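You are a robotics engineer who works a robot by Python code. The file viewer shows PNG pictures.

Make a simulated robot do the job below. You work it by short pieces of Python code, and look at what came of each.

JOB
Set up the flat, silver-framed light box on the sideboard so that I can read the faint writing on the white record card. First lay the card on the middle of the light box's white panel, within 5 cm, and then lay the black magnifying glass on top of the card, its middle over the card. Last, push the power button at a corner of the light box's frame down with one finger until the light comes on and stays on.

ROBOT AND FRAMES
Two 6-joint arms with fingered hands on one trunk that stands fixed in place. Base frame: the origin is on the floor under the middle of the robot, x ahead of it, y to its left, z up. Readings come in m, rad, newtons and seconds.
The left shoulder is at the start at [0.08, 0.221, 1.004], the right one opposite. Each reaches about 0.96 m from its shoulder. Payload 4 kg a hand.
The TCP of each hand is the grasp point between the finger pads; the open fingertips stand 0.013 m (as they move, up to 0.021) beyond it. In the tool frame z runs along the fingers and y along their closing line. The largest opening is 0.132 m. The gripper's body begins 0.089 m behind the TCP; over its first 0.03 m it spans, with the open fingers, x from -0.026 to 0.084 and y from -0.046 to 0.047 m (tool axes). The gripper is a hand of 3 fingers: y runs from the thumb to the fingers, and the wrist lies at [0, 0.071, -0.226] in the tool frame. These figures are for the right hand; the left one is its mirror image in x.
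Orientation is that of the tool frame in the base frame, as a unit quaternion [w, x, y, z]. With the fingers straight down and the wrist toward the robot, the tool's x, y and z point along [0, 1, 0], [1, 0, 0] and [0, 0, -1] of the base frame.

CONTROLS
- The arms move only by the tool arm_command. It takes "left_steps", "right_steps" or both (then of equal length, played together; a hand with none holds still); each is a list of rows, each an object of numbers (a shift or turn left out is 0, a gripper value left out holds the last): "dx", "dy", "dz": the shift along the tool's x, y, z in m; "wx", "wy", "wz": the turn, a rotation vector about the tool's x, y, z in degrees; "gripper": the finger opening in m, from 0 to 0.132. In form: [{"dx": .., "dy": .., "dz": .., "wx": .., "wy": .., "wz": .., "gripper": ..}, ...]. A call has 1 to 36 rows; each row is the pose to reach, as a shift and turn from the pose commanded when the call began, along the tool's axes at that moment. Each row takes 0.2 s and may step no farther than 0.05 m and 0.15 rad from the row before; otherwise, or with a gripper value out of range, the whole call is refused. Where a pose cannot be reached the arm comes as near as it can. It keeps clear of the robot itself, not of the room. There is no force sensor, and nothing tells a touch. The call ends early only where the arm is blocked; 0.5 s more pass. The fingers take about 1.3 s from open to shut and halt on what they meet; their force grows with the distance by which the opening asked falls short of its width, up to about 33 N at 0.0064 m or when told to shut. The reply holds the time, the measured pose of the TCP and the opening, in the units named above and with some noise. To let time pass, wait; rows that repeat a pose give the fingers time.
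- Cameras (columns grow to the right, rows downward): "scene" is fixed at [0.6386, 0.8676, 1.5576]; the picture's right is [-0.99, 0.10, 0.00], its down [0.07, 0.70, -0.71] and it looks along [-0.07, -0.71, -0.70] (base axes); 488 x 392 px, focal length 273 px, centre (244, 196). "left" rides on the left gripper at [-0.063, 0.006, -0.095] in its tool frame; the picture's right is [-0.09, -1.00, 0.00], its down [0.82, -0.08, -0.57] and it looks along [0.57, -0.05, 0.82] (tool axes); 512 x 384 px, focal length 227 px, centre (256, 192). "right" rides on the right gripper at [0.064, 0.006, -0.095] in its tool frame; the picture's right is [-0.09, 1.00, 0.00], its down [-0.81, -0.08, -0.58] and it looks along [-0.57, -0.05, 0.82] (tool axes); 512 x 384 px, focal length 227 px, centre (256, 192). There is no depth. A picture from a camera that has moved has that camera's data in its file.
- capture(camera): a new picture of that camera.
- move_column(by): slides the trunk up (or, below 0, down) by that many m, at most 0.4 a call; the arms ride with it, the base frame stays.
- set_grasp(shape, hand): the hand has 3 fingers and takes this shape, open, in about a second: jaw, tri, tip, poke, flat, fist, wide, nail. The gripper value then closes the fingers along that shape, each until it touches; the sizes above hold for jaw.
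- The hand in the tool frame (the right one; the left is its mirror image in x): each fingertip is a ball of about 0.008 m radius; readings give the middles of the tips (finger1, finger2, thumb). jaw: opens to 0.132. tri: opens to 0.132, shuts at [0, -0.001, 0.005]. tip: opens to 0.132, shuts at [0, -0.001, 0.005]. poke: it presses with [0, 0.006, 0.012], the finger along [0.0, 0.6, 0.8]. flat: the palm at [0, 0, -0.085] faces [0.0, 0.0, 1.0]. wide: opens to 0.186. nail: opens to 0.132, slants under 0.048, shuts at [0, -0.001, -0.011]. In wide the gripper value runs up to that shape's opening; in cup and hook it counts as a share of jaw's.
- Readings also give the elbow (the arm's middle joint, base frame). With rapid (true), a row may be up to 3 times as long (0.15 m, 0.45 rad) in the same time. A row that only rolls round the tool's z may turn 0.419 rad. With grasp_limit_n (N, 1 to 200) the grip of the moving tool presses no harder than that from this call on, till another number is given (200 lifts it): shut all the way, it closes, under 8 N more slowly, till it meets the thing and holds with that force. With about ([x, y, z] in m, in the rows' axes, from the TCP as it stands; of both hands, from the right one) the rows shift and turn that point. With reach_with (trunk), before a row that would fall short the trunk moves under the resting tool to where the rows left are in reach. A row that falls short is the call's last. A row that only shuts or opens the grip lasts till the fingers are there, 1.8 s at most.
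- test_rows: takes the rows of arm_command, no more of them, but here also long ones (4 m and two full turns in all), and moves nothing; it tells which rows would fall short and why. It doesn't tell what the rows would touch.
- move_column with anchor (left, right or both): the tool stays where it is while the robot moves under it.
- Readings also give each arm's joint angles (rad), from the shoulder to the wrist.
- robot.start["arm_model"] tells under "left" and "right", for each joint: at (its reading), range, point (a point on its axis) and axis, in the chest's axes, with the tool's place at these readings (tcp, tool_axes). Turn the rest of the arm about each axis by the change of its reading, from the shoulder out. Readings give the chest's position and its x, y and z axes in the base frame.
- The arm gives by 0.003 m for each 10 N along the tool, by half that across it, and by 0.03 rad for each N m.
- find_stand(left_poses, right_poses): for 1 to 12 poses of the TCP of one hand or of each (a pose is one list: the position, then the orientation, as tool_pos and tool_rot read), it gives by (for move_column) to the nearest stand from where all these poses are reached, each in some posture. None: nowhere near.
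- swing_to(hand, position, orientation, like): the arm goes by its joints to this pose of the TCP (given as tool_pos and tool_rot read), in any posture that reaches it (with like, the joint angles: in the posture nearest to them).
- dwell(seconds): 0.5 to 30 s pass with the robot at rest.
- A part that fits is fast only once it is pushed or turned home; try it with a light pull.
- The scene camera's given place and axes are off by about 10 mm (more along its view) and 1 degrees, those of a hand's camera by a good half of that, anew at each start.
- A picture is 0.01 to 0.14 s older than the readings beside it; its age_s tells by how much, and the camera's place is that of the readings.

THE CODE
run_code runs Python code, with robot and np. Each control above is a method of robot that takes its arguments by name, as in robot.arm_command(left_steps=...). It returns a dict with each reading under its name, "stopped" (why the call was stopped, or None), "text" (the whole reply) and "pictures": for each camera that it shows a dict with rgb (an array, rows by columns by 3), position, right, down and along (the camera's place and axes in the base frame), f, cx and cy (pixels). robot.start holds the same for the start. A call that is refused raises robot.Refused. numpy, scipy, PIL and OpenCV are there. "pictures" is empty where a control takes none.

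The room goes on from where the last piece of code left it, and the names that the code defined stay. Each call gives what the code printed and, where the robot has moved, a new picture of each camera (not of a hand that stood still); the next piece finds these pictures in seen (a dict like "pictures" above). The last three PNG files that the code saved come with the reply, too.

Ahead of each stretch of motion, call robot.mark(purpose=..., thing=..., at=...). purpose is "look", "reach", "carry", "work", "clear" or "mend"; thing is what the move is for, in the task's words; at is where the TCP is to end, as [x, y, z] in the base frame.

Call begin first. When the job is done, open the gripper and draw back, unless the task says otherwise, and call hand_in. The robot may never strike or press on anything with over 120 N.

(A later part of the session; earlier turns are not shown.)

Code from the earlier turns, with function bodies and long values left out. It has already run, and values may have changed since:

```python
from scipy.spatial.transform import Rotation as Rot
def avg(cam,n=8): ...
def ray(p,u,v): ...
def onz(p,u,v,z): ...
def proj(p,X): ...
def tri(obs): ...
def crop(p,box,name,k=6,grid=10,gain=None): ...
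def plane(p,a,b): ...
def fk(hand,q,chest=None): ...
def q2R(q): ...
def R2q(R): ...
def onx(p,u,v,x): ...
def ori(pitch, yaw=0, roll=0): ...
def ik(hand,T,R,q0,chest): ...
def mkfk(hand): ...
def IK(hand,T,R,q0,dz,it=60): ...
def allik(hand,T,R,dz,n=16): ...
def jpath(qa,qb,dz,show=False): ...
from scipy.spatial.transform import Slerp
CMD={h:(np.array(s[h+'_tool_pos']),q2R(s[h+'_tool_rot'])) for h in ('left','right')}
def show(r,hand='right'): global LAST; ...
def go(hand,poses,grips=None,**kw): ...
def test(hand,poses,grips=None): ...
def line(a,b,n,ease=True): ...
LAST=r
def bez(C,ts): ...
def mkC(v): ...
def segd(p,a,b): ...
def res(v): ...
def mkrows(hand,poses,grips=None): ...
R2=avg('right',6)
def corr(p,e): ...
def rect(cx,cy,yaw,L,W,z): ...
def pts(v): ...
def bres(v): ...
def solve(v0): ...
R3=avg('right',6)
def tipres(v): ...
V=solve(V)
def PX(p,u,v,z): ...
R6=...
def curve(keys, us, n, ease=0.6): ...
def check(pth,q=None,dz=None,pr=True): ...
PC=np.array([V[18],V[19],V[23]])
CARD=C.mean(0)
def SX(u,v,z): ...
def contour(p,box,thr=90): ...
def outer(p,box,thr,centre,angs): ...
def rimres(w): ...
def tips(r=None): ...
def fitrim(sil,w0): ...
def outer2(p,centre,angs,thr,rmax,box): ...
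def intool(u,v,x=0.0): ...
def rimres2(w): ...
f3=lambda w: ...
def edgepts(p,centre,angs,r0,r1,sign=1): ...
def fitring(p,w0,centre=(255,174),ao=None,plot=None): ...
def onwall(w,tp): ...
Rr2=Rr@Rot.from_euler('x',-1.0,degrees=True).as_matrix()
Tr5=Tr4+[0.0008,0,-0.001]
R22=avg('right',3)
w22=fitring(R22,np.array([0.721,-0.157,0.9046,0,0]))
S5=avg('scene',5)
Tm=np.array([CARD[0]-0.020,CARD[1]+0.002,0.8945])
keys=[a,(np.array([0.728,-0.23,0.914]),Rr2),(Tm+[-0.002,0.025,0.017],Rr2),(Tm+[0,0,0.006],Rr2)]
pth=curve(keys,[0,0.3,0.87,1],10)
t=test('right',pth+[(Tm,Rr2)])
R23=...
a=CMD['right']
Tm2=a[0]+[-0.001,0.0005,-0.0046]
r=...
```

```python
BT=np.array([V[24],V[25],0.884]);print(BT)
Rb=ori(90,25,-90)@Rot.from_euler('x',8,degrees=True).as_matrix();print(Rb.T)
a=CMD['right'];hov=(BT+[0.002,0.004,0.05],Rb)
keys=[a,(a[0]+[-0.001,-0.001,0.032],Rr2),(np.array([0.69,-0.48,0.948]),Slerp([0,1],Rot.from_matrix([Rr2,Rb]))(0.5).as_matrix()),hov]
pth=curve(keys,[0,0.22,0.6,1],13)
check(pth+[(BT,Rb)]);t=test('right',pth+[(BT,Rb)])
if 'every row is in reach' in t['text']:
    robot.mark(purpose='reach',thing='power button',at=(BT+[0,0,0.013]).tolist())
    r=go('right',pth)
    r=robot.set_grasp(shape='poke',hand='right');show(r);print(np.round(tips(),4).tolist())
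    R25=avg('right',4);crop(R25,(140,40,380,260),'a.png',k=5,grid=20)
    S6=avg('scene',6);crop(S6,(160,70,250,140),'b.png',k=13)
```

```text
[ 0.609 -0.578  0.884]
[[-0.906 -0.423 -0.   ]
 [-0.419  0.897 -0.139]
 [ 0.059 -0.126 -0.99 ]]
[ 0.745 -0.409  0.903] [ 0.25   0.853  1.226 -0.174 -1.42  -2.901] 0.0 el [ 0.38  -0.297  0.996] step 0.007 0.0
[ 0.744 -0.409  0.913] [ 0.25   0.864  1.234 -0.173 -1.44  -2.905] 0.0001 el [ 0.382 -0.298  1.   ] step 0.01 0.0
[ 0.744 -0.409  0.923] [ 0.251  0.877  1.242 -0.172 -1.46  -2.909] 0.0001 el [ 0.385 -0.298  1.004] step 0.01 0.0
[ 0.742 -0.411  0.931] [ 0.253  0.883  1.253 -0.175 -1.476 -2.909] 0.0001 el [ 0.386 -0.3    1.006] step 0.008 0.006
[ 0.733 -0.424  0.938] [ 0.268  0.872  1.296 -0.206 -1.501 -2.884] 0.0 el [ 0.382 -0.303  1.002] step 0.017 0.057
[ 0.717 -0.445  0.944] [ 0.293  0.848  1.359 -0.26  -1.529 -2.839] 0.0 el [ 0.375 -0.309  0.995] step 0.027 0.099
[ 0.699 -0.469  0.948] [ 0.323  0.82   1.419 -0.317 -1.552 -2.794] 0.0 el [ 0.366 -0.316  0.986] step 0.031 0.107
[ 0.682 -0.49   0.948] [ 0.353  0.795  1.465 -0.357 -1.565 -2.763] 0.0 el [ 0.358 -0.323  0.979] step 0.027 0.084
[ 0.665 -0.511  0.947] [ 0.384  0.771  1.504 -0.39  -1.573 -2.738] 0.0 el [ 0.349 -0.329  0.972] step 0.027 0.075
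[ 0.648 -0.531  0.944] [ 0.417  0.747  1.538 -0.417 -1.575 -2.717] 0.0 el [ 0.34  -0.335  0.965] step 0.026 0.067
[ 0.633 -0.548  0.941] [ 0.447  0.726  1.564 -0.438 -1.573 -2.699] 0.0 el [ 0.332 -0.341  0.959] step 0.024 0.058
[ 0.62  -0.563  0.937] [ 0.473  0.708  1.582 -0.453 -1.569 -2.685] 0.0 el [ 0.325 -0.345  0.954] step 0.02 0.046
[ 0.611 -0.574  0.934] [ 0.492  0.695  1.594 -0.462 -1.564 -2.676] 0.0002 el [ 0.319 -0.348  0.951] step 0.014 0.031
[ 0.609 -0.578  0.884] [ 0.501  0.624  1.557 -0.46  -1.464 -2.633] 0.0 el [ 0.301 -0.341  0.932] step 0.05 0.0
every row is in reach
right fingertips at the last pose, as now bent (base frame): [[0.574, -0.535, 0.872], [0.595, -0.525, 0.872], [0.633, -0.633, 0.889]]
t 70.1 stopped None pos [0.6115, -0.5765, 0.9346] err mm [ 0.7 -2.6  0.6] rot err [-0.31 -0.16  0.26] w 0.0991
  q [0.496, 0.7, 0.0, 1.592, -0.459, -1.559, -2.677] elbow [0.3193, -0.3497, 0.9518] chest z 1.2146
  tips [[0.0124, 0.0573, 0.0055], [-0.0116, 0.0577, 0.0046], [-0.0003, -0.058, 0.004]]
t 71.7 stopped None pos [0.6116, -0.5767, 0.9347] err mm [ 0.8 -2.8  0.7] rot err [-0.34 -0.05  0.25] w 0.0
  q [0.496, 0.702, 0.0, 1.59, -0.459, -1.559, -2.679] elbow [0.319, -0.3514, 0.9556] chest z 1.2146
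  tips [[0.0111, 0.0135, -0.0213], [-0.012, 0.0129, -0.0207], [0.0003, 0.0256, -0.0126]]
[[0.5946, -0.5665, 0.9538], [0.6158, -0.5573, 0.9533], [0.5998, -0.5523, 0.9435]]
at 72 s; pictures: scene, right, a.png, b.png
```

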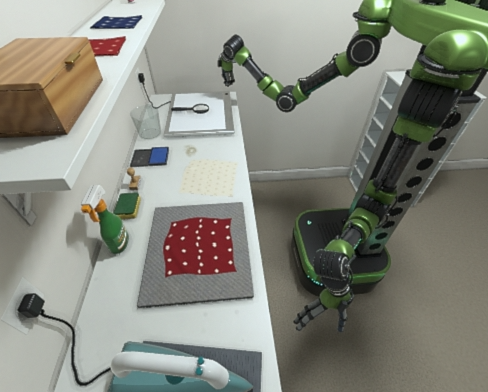

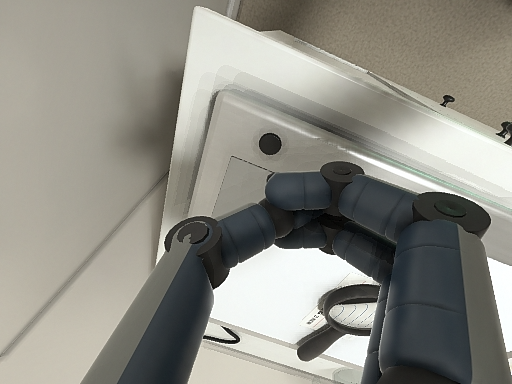

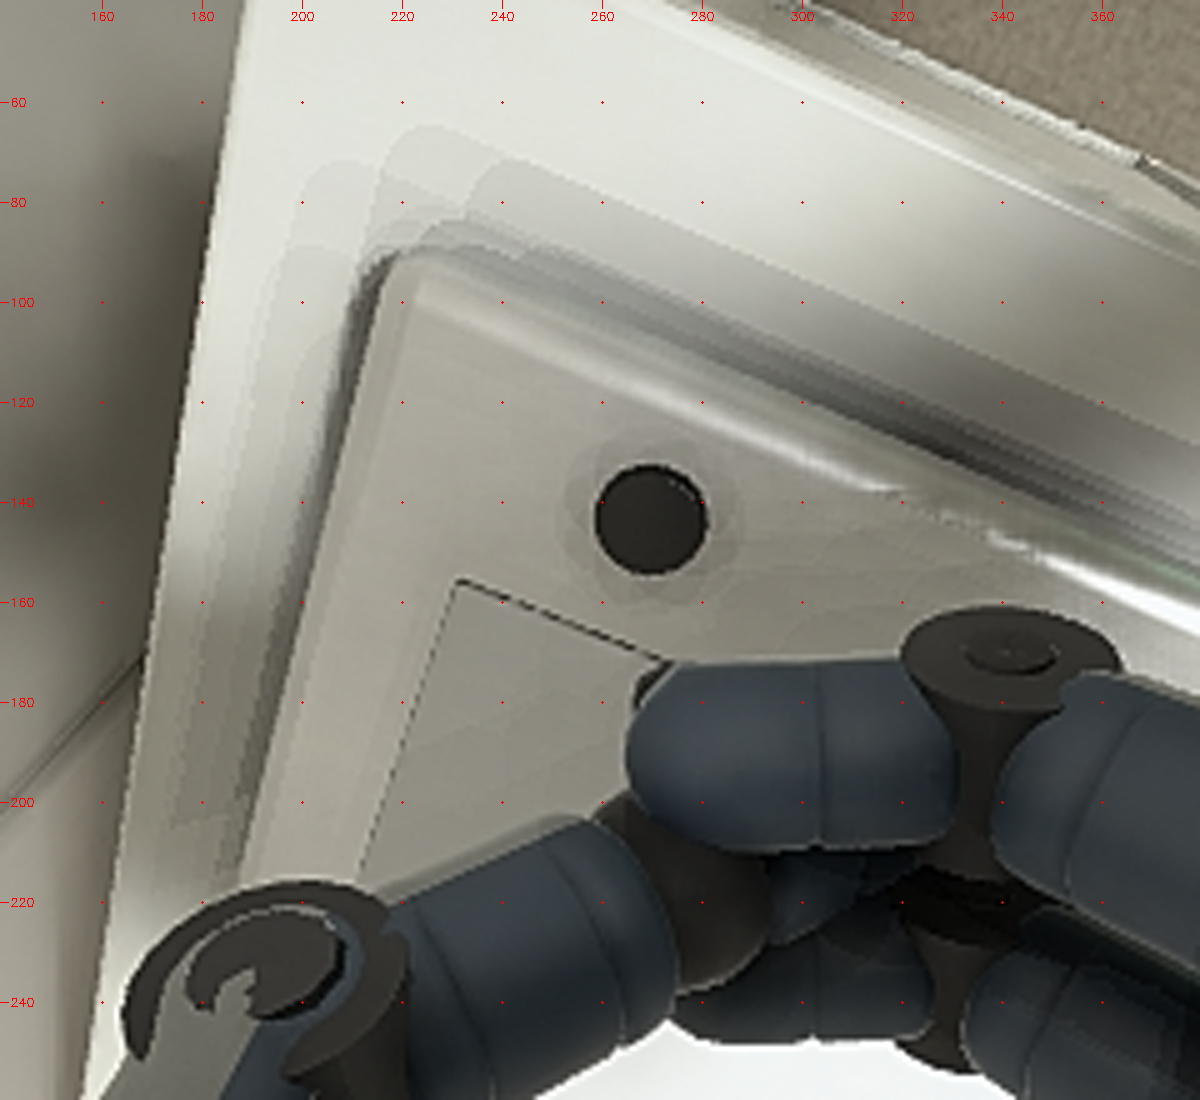

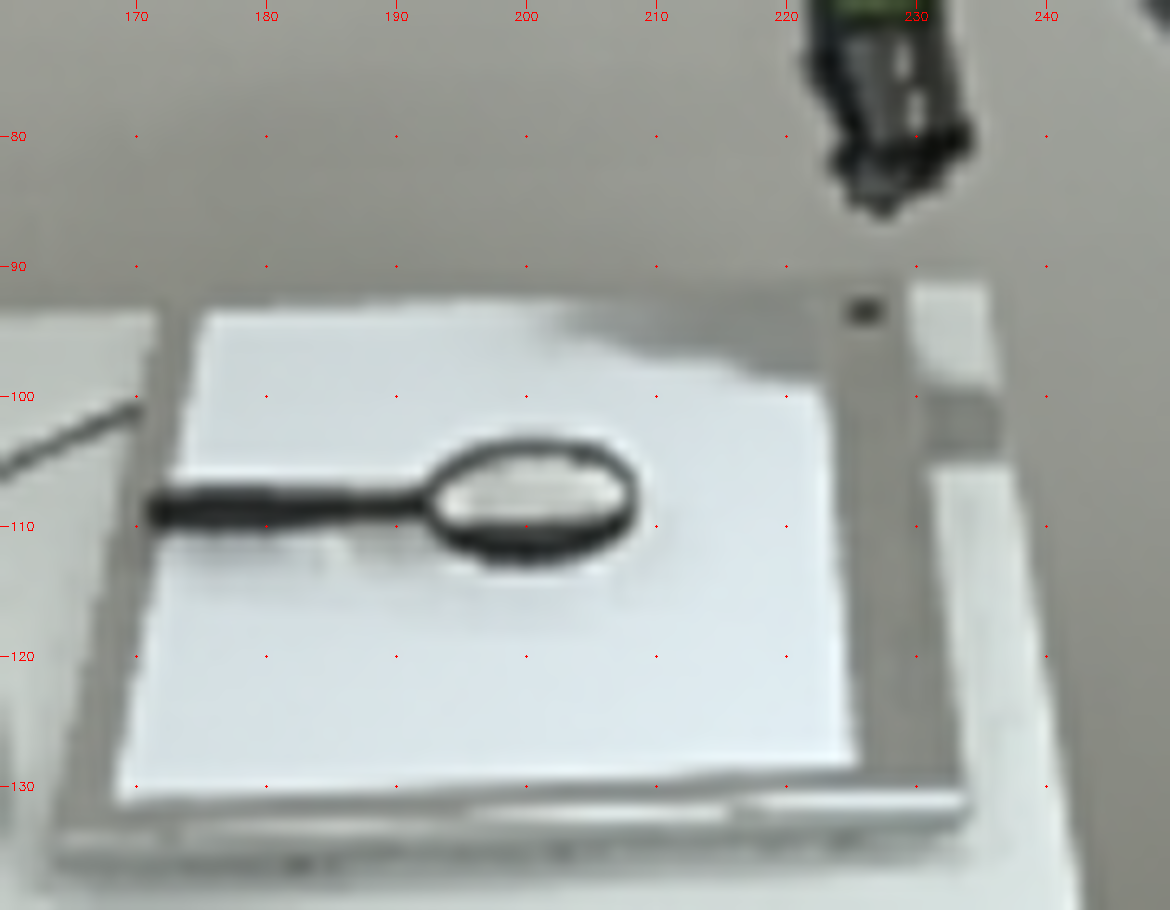

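```python
print(r['text'])
print('button',[np.round(PX(R25,269.7,144,z),4).tolist() for z in (0.882,0.885)],'dia',np.linalg.norm(PX(R25,258.3,143.5,0.885)-PX(R25,281.3,143.5,0.885)))
print('p2',PX(R25,231,155.5,0.8815),pts(V)['p2'])
print(tri([(corr(R25,V[6:12]),270.2,144.3),(corr(R3,V[6:12]),353.7,339.5),(corr(R6,V[6:12]),293.7,282),(corr(R2,V[6:12]),221.3,325.5)]))
crop(R6,(275,265,310,300),'a.png',k=20,grid=5)
Tt=np.array(LAST['right_tool_pos']);Rt=q2R(LAST['right_tool_rot']);pc=corr(R25,V[6:12])
print('thumb distal',intool(273,220),'mid',intool(193,235,0.011),'f1 distal',intool(341.5,170,0.0215),'f1 mid',intool(452,210,0.0225))
```

```text
clock: 71.7
left_tool_pos: [0.3853, 0.5977, 0.6855]
left_tool_rot: [-0.005, 0.685, 0.685, 0.247]
left_width: 0.132
left_shape: jaw
left_fingertips: [[-0.0123, 0.0743, 0.0052], [0.0129, 0.0744, 0.0049], [-0.0002, -0.0749, 0.0037]]
left_joint angles: [0.787, 0.108, 0.0, 1.754, -0.501, -1.861, -0.808]
left_elbow: [0.1325, 0.2772, 0.846]
right_tool_pos: [0.6116, -0.5767, 0.9347]
right_tool_rot: [0.015, -0.218, 0.973, -0.071]
right_width: 0.0
right_shape: poke
right_fingertips: [[0.0111, 0.0135, -0.0213], [-0.012, 0.0129, -0.0207], [0.0003, 0.0256, -0.0126]]
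right_joint angles: [0.496, 0.702, 0.0, 1.59, -0.459, -1.559, -2.679]
right_elbow: [0.319, -0.3514, 0.9556]
trunk travel left (down, up): [-0.467, 0.373]
chest position: [0.0025, -0.001, 1.2146]
chest axes: [[1.0, 0.0, -0.0024], [0.0, 1.0, 0.0002], [0.0024, -0.0002, 1.0]]
button [[0.6094, -0.5756, 0.882], [0.608, -0.5759, 0.885]] dia 0.015671808291953807
p2 [ 0.63  -0.598  0.881] [ 0.629 -0.601  0.881]
(array([ 0.609, -0.576,  0.882]), [array([-0.2, -0.7]), array([0.1, 0.8]), array([-0.2, -0. ]), array([ 0.3, -0.7])])
thumb distal [ 0.     0.007 -0.024] mid [ 0.011 -0.021 -0.041] f1 distal [ 0.021  0.033 -0.023] f1 mid [ 0.022  0.054 -0.049]
at 72 s; pictures: a.png
```

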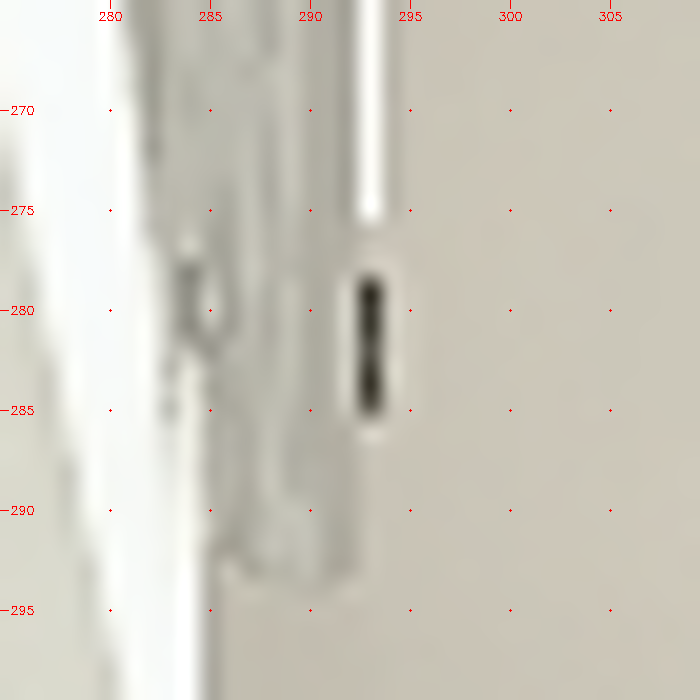

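```python
a=CMD['right']
try:
    r=go('right',[(a[0]+[-0.001,0,-0.007],Rb),(a[0]+[-0.002,0,-0.015],Rb)],[0.132,0.132]);print(np.round(tips(),4).tolist())
except robot.Refused as ex: print('refused',ex)
```

```text
t 72.5 stopped None pos [0.6091, -0.5782, 0.9197] err mm [ 0.3 -4.3  0.7] rot err [-0.34 -0.05  0.25] w 0.0
  q [0.499, 0.674, 0.0, 1.592, -0.457, -1.534, -2.669] elbow [0.3106, -0.3461, 0.9442] chest z 1.2146
  tips [[0.0117, 0.014, -0.022], [-0.012, 0.0136, -0.0224], [0.0, 0.0266, -0.0139]]
[[0.5913, -0.5678, 0.9395], [0.6129, -0.558, 0.9399], [0.597, -0.5526, 0.9296]]
at 72 s; pictures: scene, right
```

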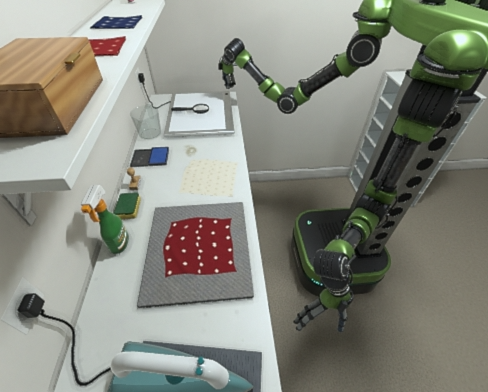

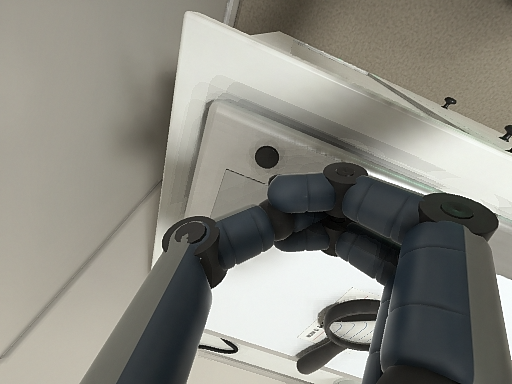

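```python
a=CMD['right']
r=go('right',[(a[0]+[0,0.001,-0.004],Rb),(a[0]+[0,0.002,-0.007],Rb)],[0.132,0.132],grasp_limit_n=200);print(np.round(tips(),4).tolist())
```

```text
t 73.3 stopped None pos [0.6094, -0.5758, 0.9123] err mm [ 0.6 -3.9  0.3] rot err [-0.34 -0.05  0.25] w 0.0
  q [0.497, 0.66, 0.0, 1.592, -0.459, -1.522, -2.662] elbow [0.3071, -0.3469, 0.9434] chest z 1.2146
  tips [[0.0117, 0.014, -0.022], [-0.012, 0.0136, -0.0224], [0.0, 0.0266, -0.0139]]
[[0.5916, -0.5654, 0.9321], [0.6132, -0.5556, 0.9325], [0.5973, -0.5502, 0.9222]]
at 73 s; pictures: scene, right
```

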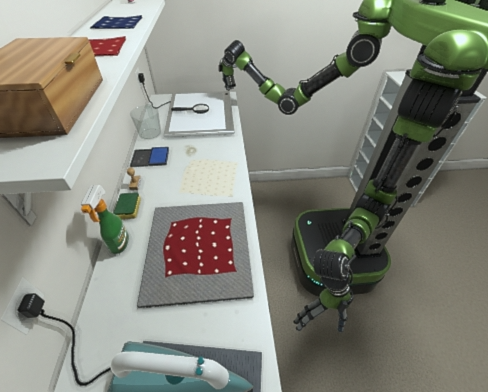

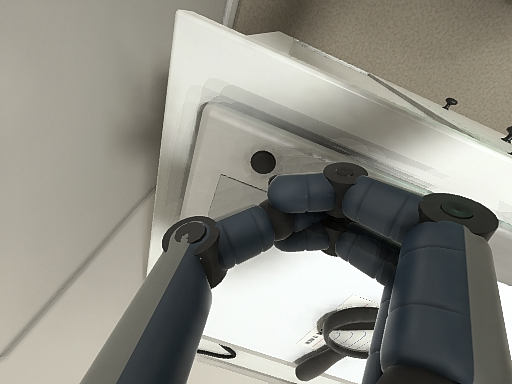

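```python
BT=np.array([0.609,-0.576,0.883])
a=CMD['right'];d=BT+[0,0,0.008+0.005]-tips()[2]
tg=(a[0]+d,Rb)
pth=[(a[0]+d*np.array([x,x,z]),Rb) for x,z in [(0.35,0.15),(0.75,0.45),(0.96,0.8),(1,1)]]
robot.mark(purpose='reach',thing='power button',at=tg[0].tolist())
r=go('right',pth);print(np.round(tips(),4).tolist())
R26=avg('right',3);crop(R26,(200,120,400,290),'a.png',k=6,grid=20)
Sb=avg('scene',4)
```

```text
t 74.5 stopped None pos [0.6182, -0.6009, 0.8869] err mm [-2.2 -3.2  1.1] rot err [-0.34 -0.05  0.25] w 0.0
  q [0.527, 0.674, 0.0, 1.48, -0.443, -1.424, -2.641] elbow [0.3085, -0.355, 0.944] chest z 1.2146
  tips [[0.0117, 0.014, -0.022], [-0.012, 0.0136, -0.0224], [0.0, 0.0266, -0.0139]]
[[0.6004, -0.5905, 0.9067], [0.622, -0.5807, 0.9071], [0.6061, -0.5753, 0.8968]]
at 74 s; pictures: scene, right, a.png
```

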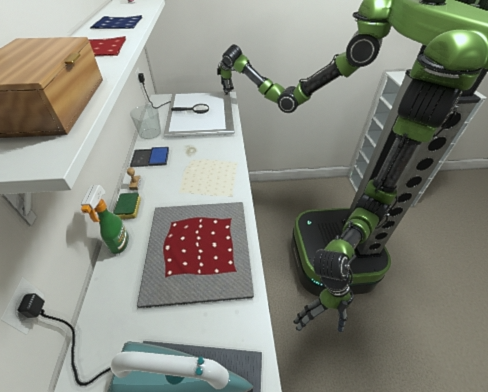

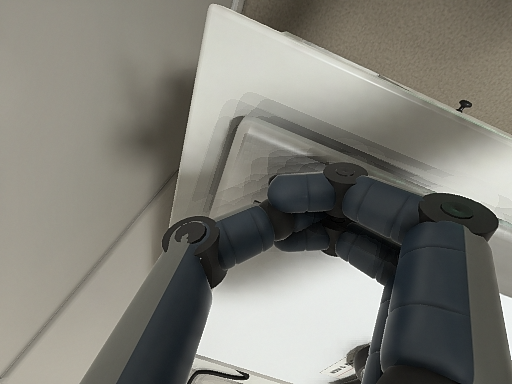

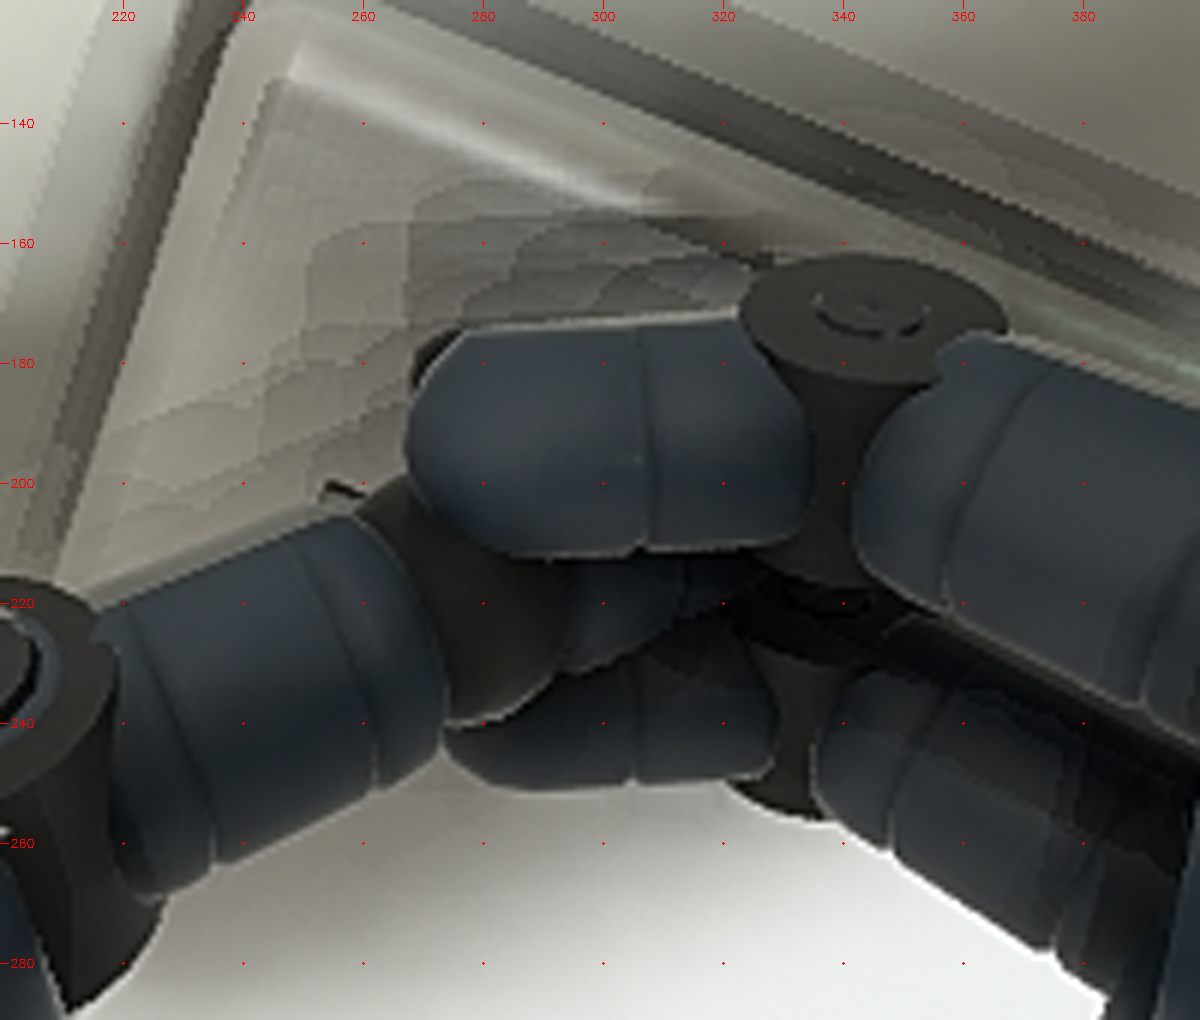

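```python
a=CMD['right'];HOV=a
tg=(a[0]+[0.0028,-0.0007,-0.0095],Rb)
robot.mark(purpose='work',thing='power button',at=tg[0].tolist())
r=go('right',[(a[0]+[0.0028,-0.0007,-0.003],Rb),(a[0]+[0.0028,-0.0007,-0.0065],Rb),tg]);print(np.round(tips(),4).tolist())
Sc1=avg('scene',4)
def lum(p): 
    g=p['rgb'].astype(float);return g[118:127,180:218].mean((0,1)).round(1),g[300:330,110:130].mean((0,1)).round(1)
print(lum(Sb),lum(Sc1))
```

```text
t 75.6 stopped None pos [0.6237, -0.6004, 0.8818] err mm [ 0.5 -2.   5.5] rot err [-0.2  -0.13  0.26] w 0.0
  q [0.525, 0.679, 0.0, 1.45, -0.443, -1.403, -2.628] elbow [0.3096, -0.3554, 0.9453] chest z 1.2148
  tips [[0.0117, 0.014, -0.022], [-0.012, 0.0136, -0.0224], [0.0, 0.0266, -0.0139]]
[[0.6059, -0.59, 0.9016], [0.6274, -0.5802, 0.902], [0.6116, -0.5748, 0.8917]]
(array([217.7, 229.4, 233.2]), array([186.7, 193.9, 188.7])) (array([234.2, 250.3, 254.7]), array([187.3, 194.4, 189.3]))
at 76 s; pictures: scene, right
```

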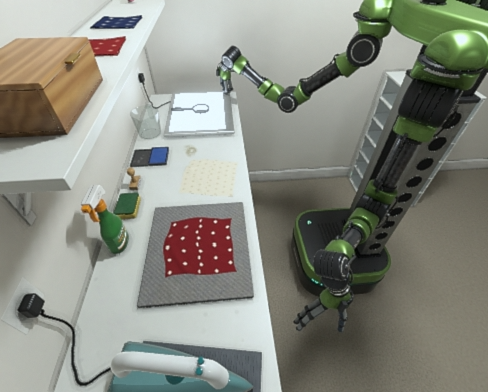

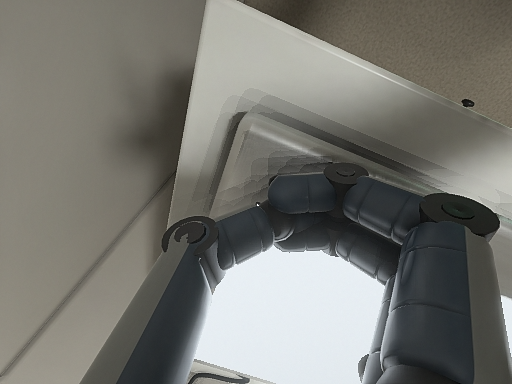

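```python
a=CMD['right']
END=np.array([0.49,-0.55,0.99])
robot.mark(purpose='clear',thing='power button',at=END.tolist())
r=go('right',[(a[0]+[0,0,z],Rb) for z in (0.008,0.022,0.038)]);print(np.round(tips(),4).tolist())
Sc2=avg('scene',4);print(lum(Sc2))
crop(Sc2,(160,70,250,140),'b.png',k=13)
```

```text
t 76.7 stopped None pos [0.6241, -0.5995, 0.9145] err mm [ 0.9 -1.1  0.2] rot err [-0.34 -0.05  0.25] w 0.0
  q [0.522, 0.719, 0.0, 1.484, -0.443, -1.47, -2.658] elbow [0.3171, -0.3577, 0.9568] chest z 1.2142
  tips [[0.0117, 0.014, -0.022], [-0.012, 0.0136, -0.0224], [0.0, 0.0266, -0.0139]]
[[0.6063, -0.5891, 0.9343], [0.6279, -0.5793, 0.9347], [0.612, -0.5739, 0.9244]]
(array([234.2, 250.3, 254.7]), array([187.2, 194.4, 189.3]))
at 77 s; pictures: scene, right, b.png
```

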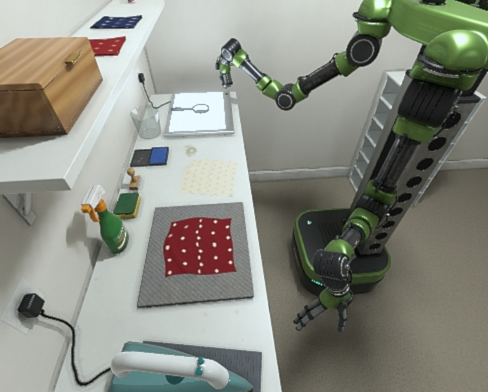

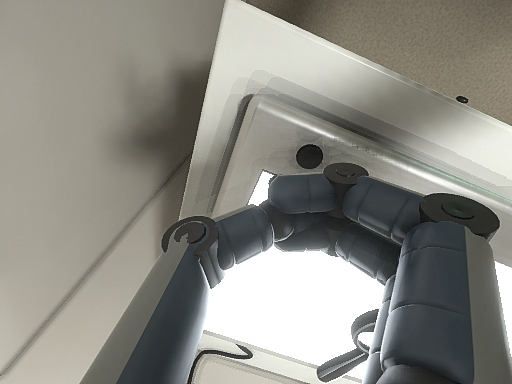

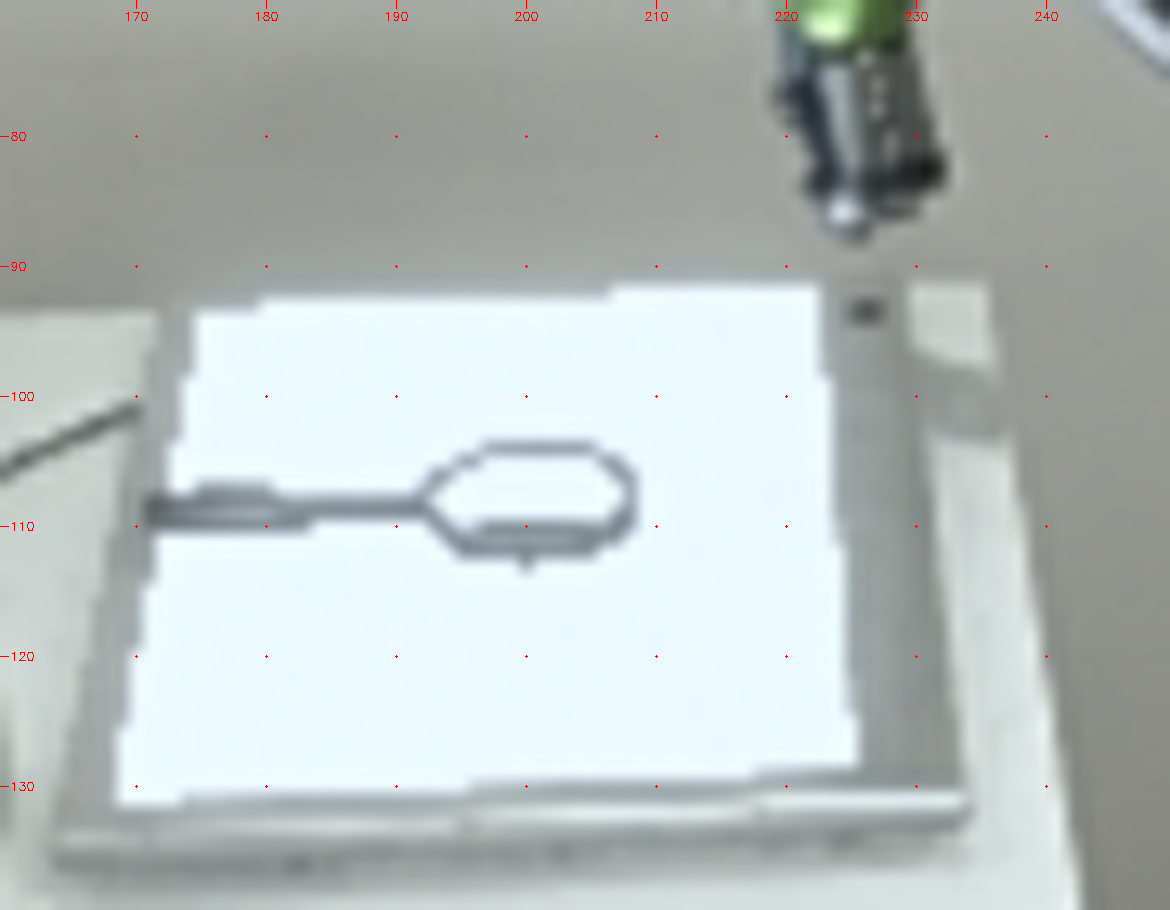

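```python
a=CMD['right'];END=np.array([0.49,-0.56,0.97])
pth=curve([a,(np.array([0.575,-0.585,0.95]),Rb),(END,Rb)],[0,0.42,1],6)
check(pth);t=test('right',pth)
if 'every row is in reach' in t['text']:
    robot.mark(purpose='clear',thing='power button',at=END.tolist())
    r=go('right',pth)
    r=robot.set_grasp(shape='jaw',hand='right');show(r)
Sf=avg('scene',8);print(lum(Sf));Rf=avg('right',4)
crop(Sf,(120,80,260,210),'a.png',k=9)
crop(Rf,(200,150,512,384),'b.png',k=4,grid=20)
print('lens',SX(200.3,108,0.888),'handle end',SX(171,109,0.889),'card',CARD,'panel',PC)
```

```text
[ 0.612 -0.595  0.926] [ 0.525  0.707  1.539 -0.441 -1.515 -2.68 ] 0.0 el [ 0.318 -0.358  0.955] step 0.017 0.0
[ 0.591 -0.59   0.942] [ 0.535  0.686  1.636 -0.434 -1.581 -2.719] 0.0 el [ 0.312 -0.357  0.949] step 0.026 0.0
[ 0.565 -0.582  0.954] [ 0.549  0.652  1.751 -0.426 -1.65  -2.761] 0.0 el [ 0.302 -0.355  0.94 ] step 0.03 0.0
[ 0.535 -0.573  0.963] [ 0.565  0.612  1.869 -0.418 -1.717 -2.803] 0.0 el [ 0.29  -0.353  0.93 ] step 0.032 0.0
[ 0.508 -0.565  0.969] [ 0.582  0.574  1.97  -0.41  -1.77  -2.838] 0.0 el [ 0.279 -0.35   0.92 ] step 0.029 0.0
[ 0.49 -0.56  0.97] [ 0.594  0.546  2.034 -0.405 -1.801 -2.859] 0.0 el [ 0.27  -0.348  0.914] step 0.019 0.0
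every row is in reach
right fingertips at the last pose, as now bent (base frame): [[0.471, -0.552, 0.991], [0.493, -0.542, 0.991], [0.477, -0.536, 0.981]]
t 78.5 stopped None pos [0.4873, -0.5617, 0.9675] err mm [-2.7 -1.7 -2.5] rot err [-0.2  -0.13  0.26] w 0.0
  q [0.602, 0.538, 0.0, 2.042, -0.396, -1.792, -2.861] elbow [0.2647, -0.3472, 0.9094] chest z 1.2142
  tips [[0.0117, 0.014, -0.022], [-0.012, 0.0136, -0.0224], [0.0, 0.0266, -0.0139]]
t 79.4 stopped None pos [0.4872, -0.5618, 0.968] err mm [-2.8 -1.8 -2. ] rot err [-0.1  -0.    0.12] w 0.1295
  q [0.602, 0.541, 0.0, 2.04, -0.396, -1.794, -2.862] elbow [0.2642, -0.3507, 0.9119] chest z 1.2153
  tips [[0.0125, 0.0684, 0.0067], [-0.0127, 0.0687, 0.0054], [0.0008, -0.069, 0.0075]]
(array([234.2, 250.3, 254.9]), array([187.4, 194.6, 189.5]))
lens [ 0.747 -0.413  0.888] handle end [ 0.893 -0.415  0.889] card [ 0.766 -0.411  0.882] panel [ 0.759 -0.413  0.881]
at 79 s; pictures: scene, right, a.png, b.png
```

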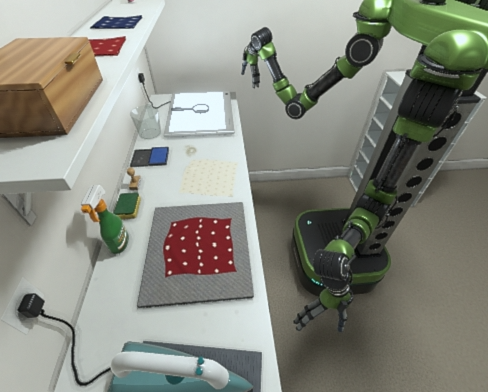

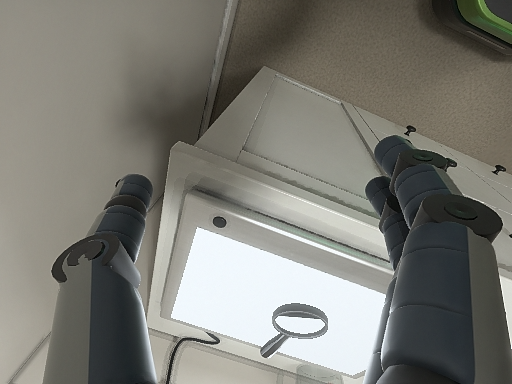

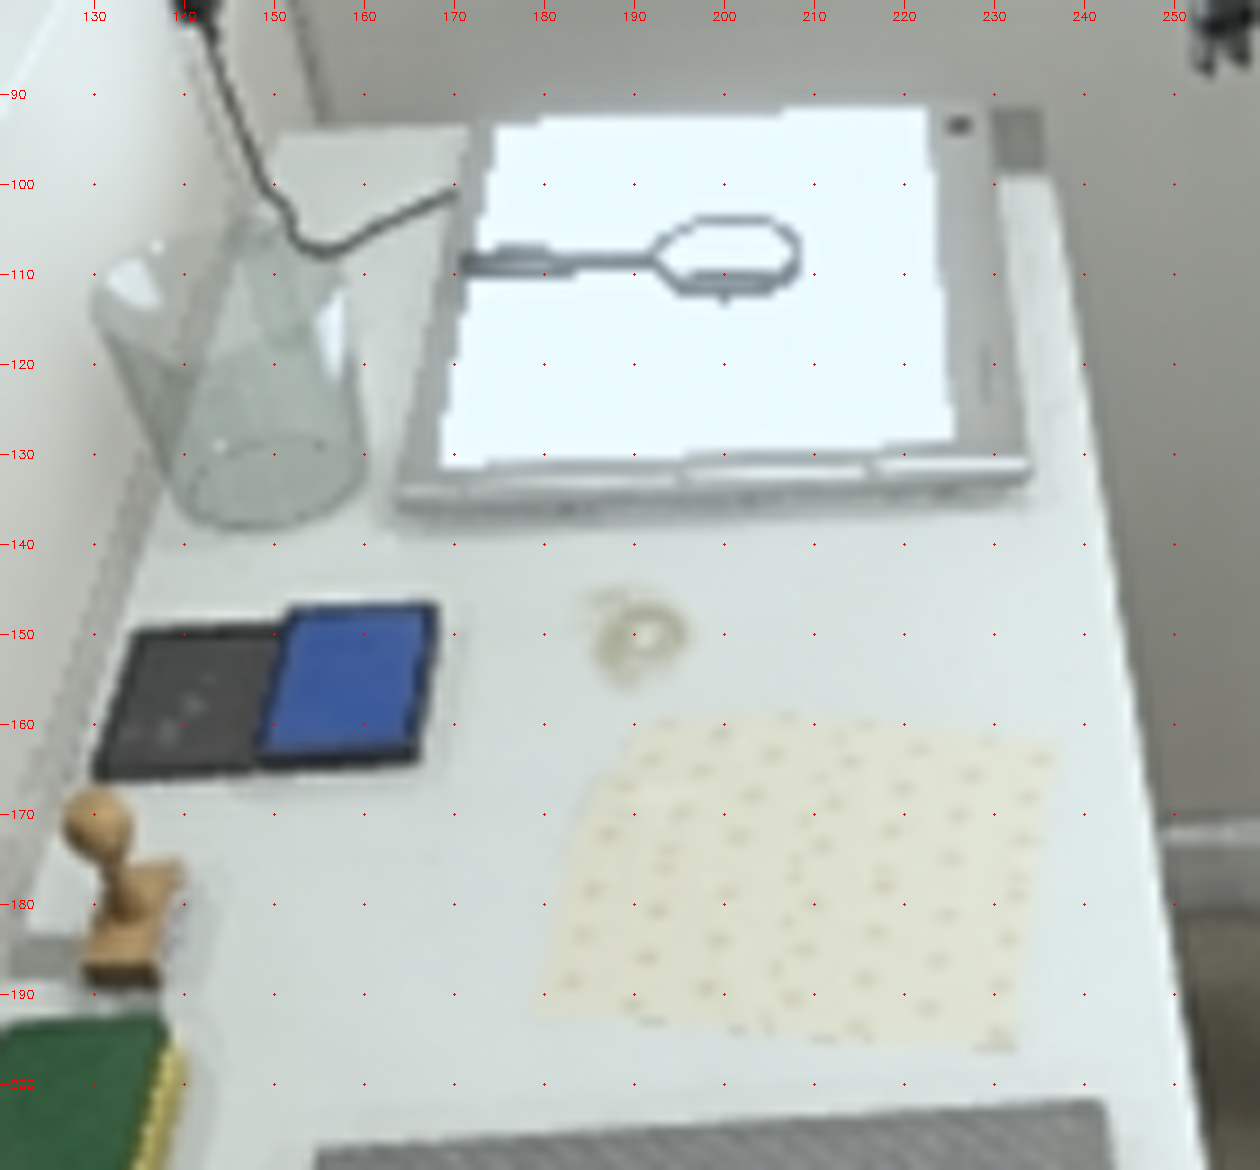

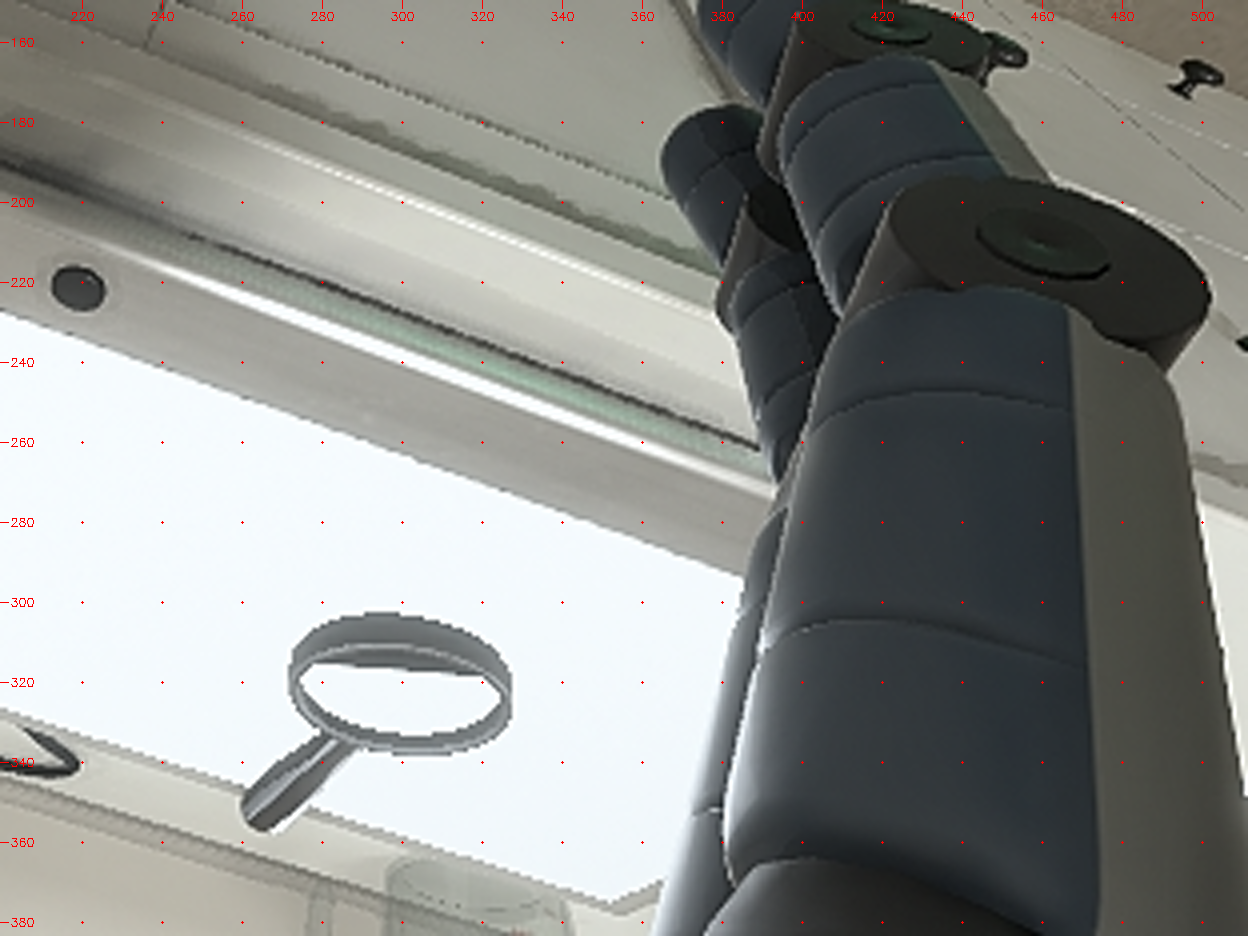

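Request:
hand_in()

```text
Handed in.
```

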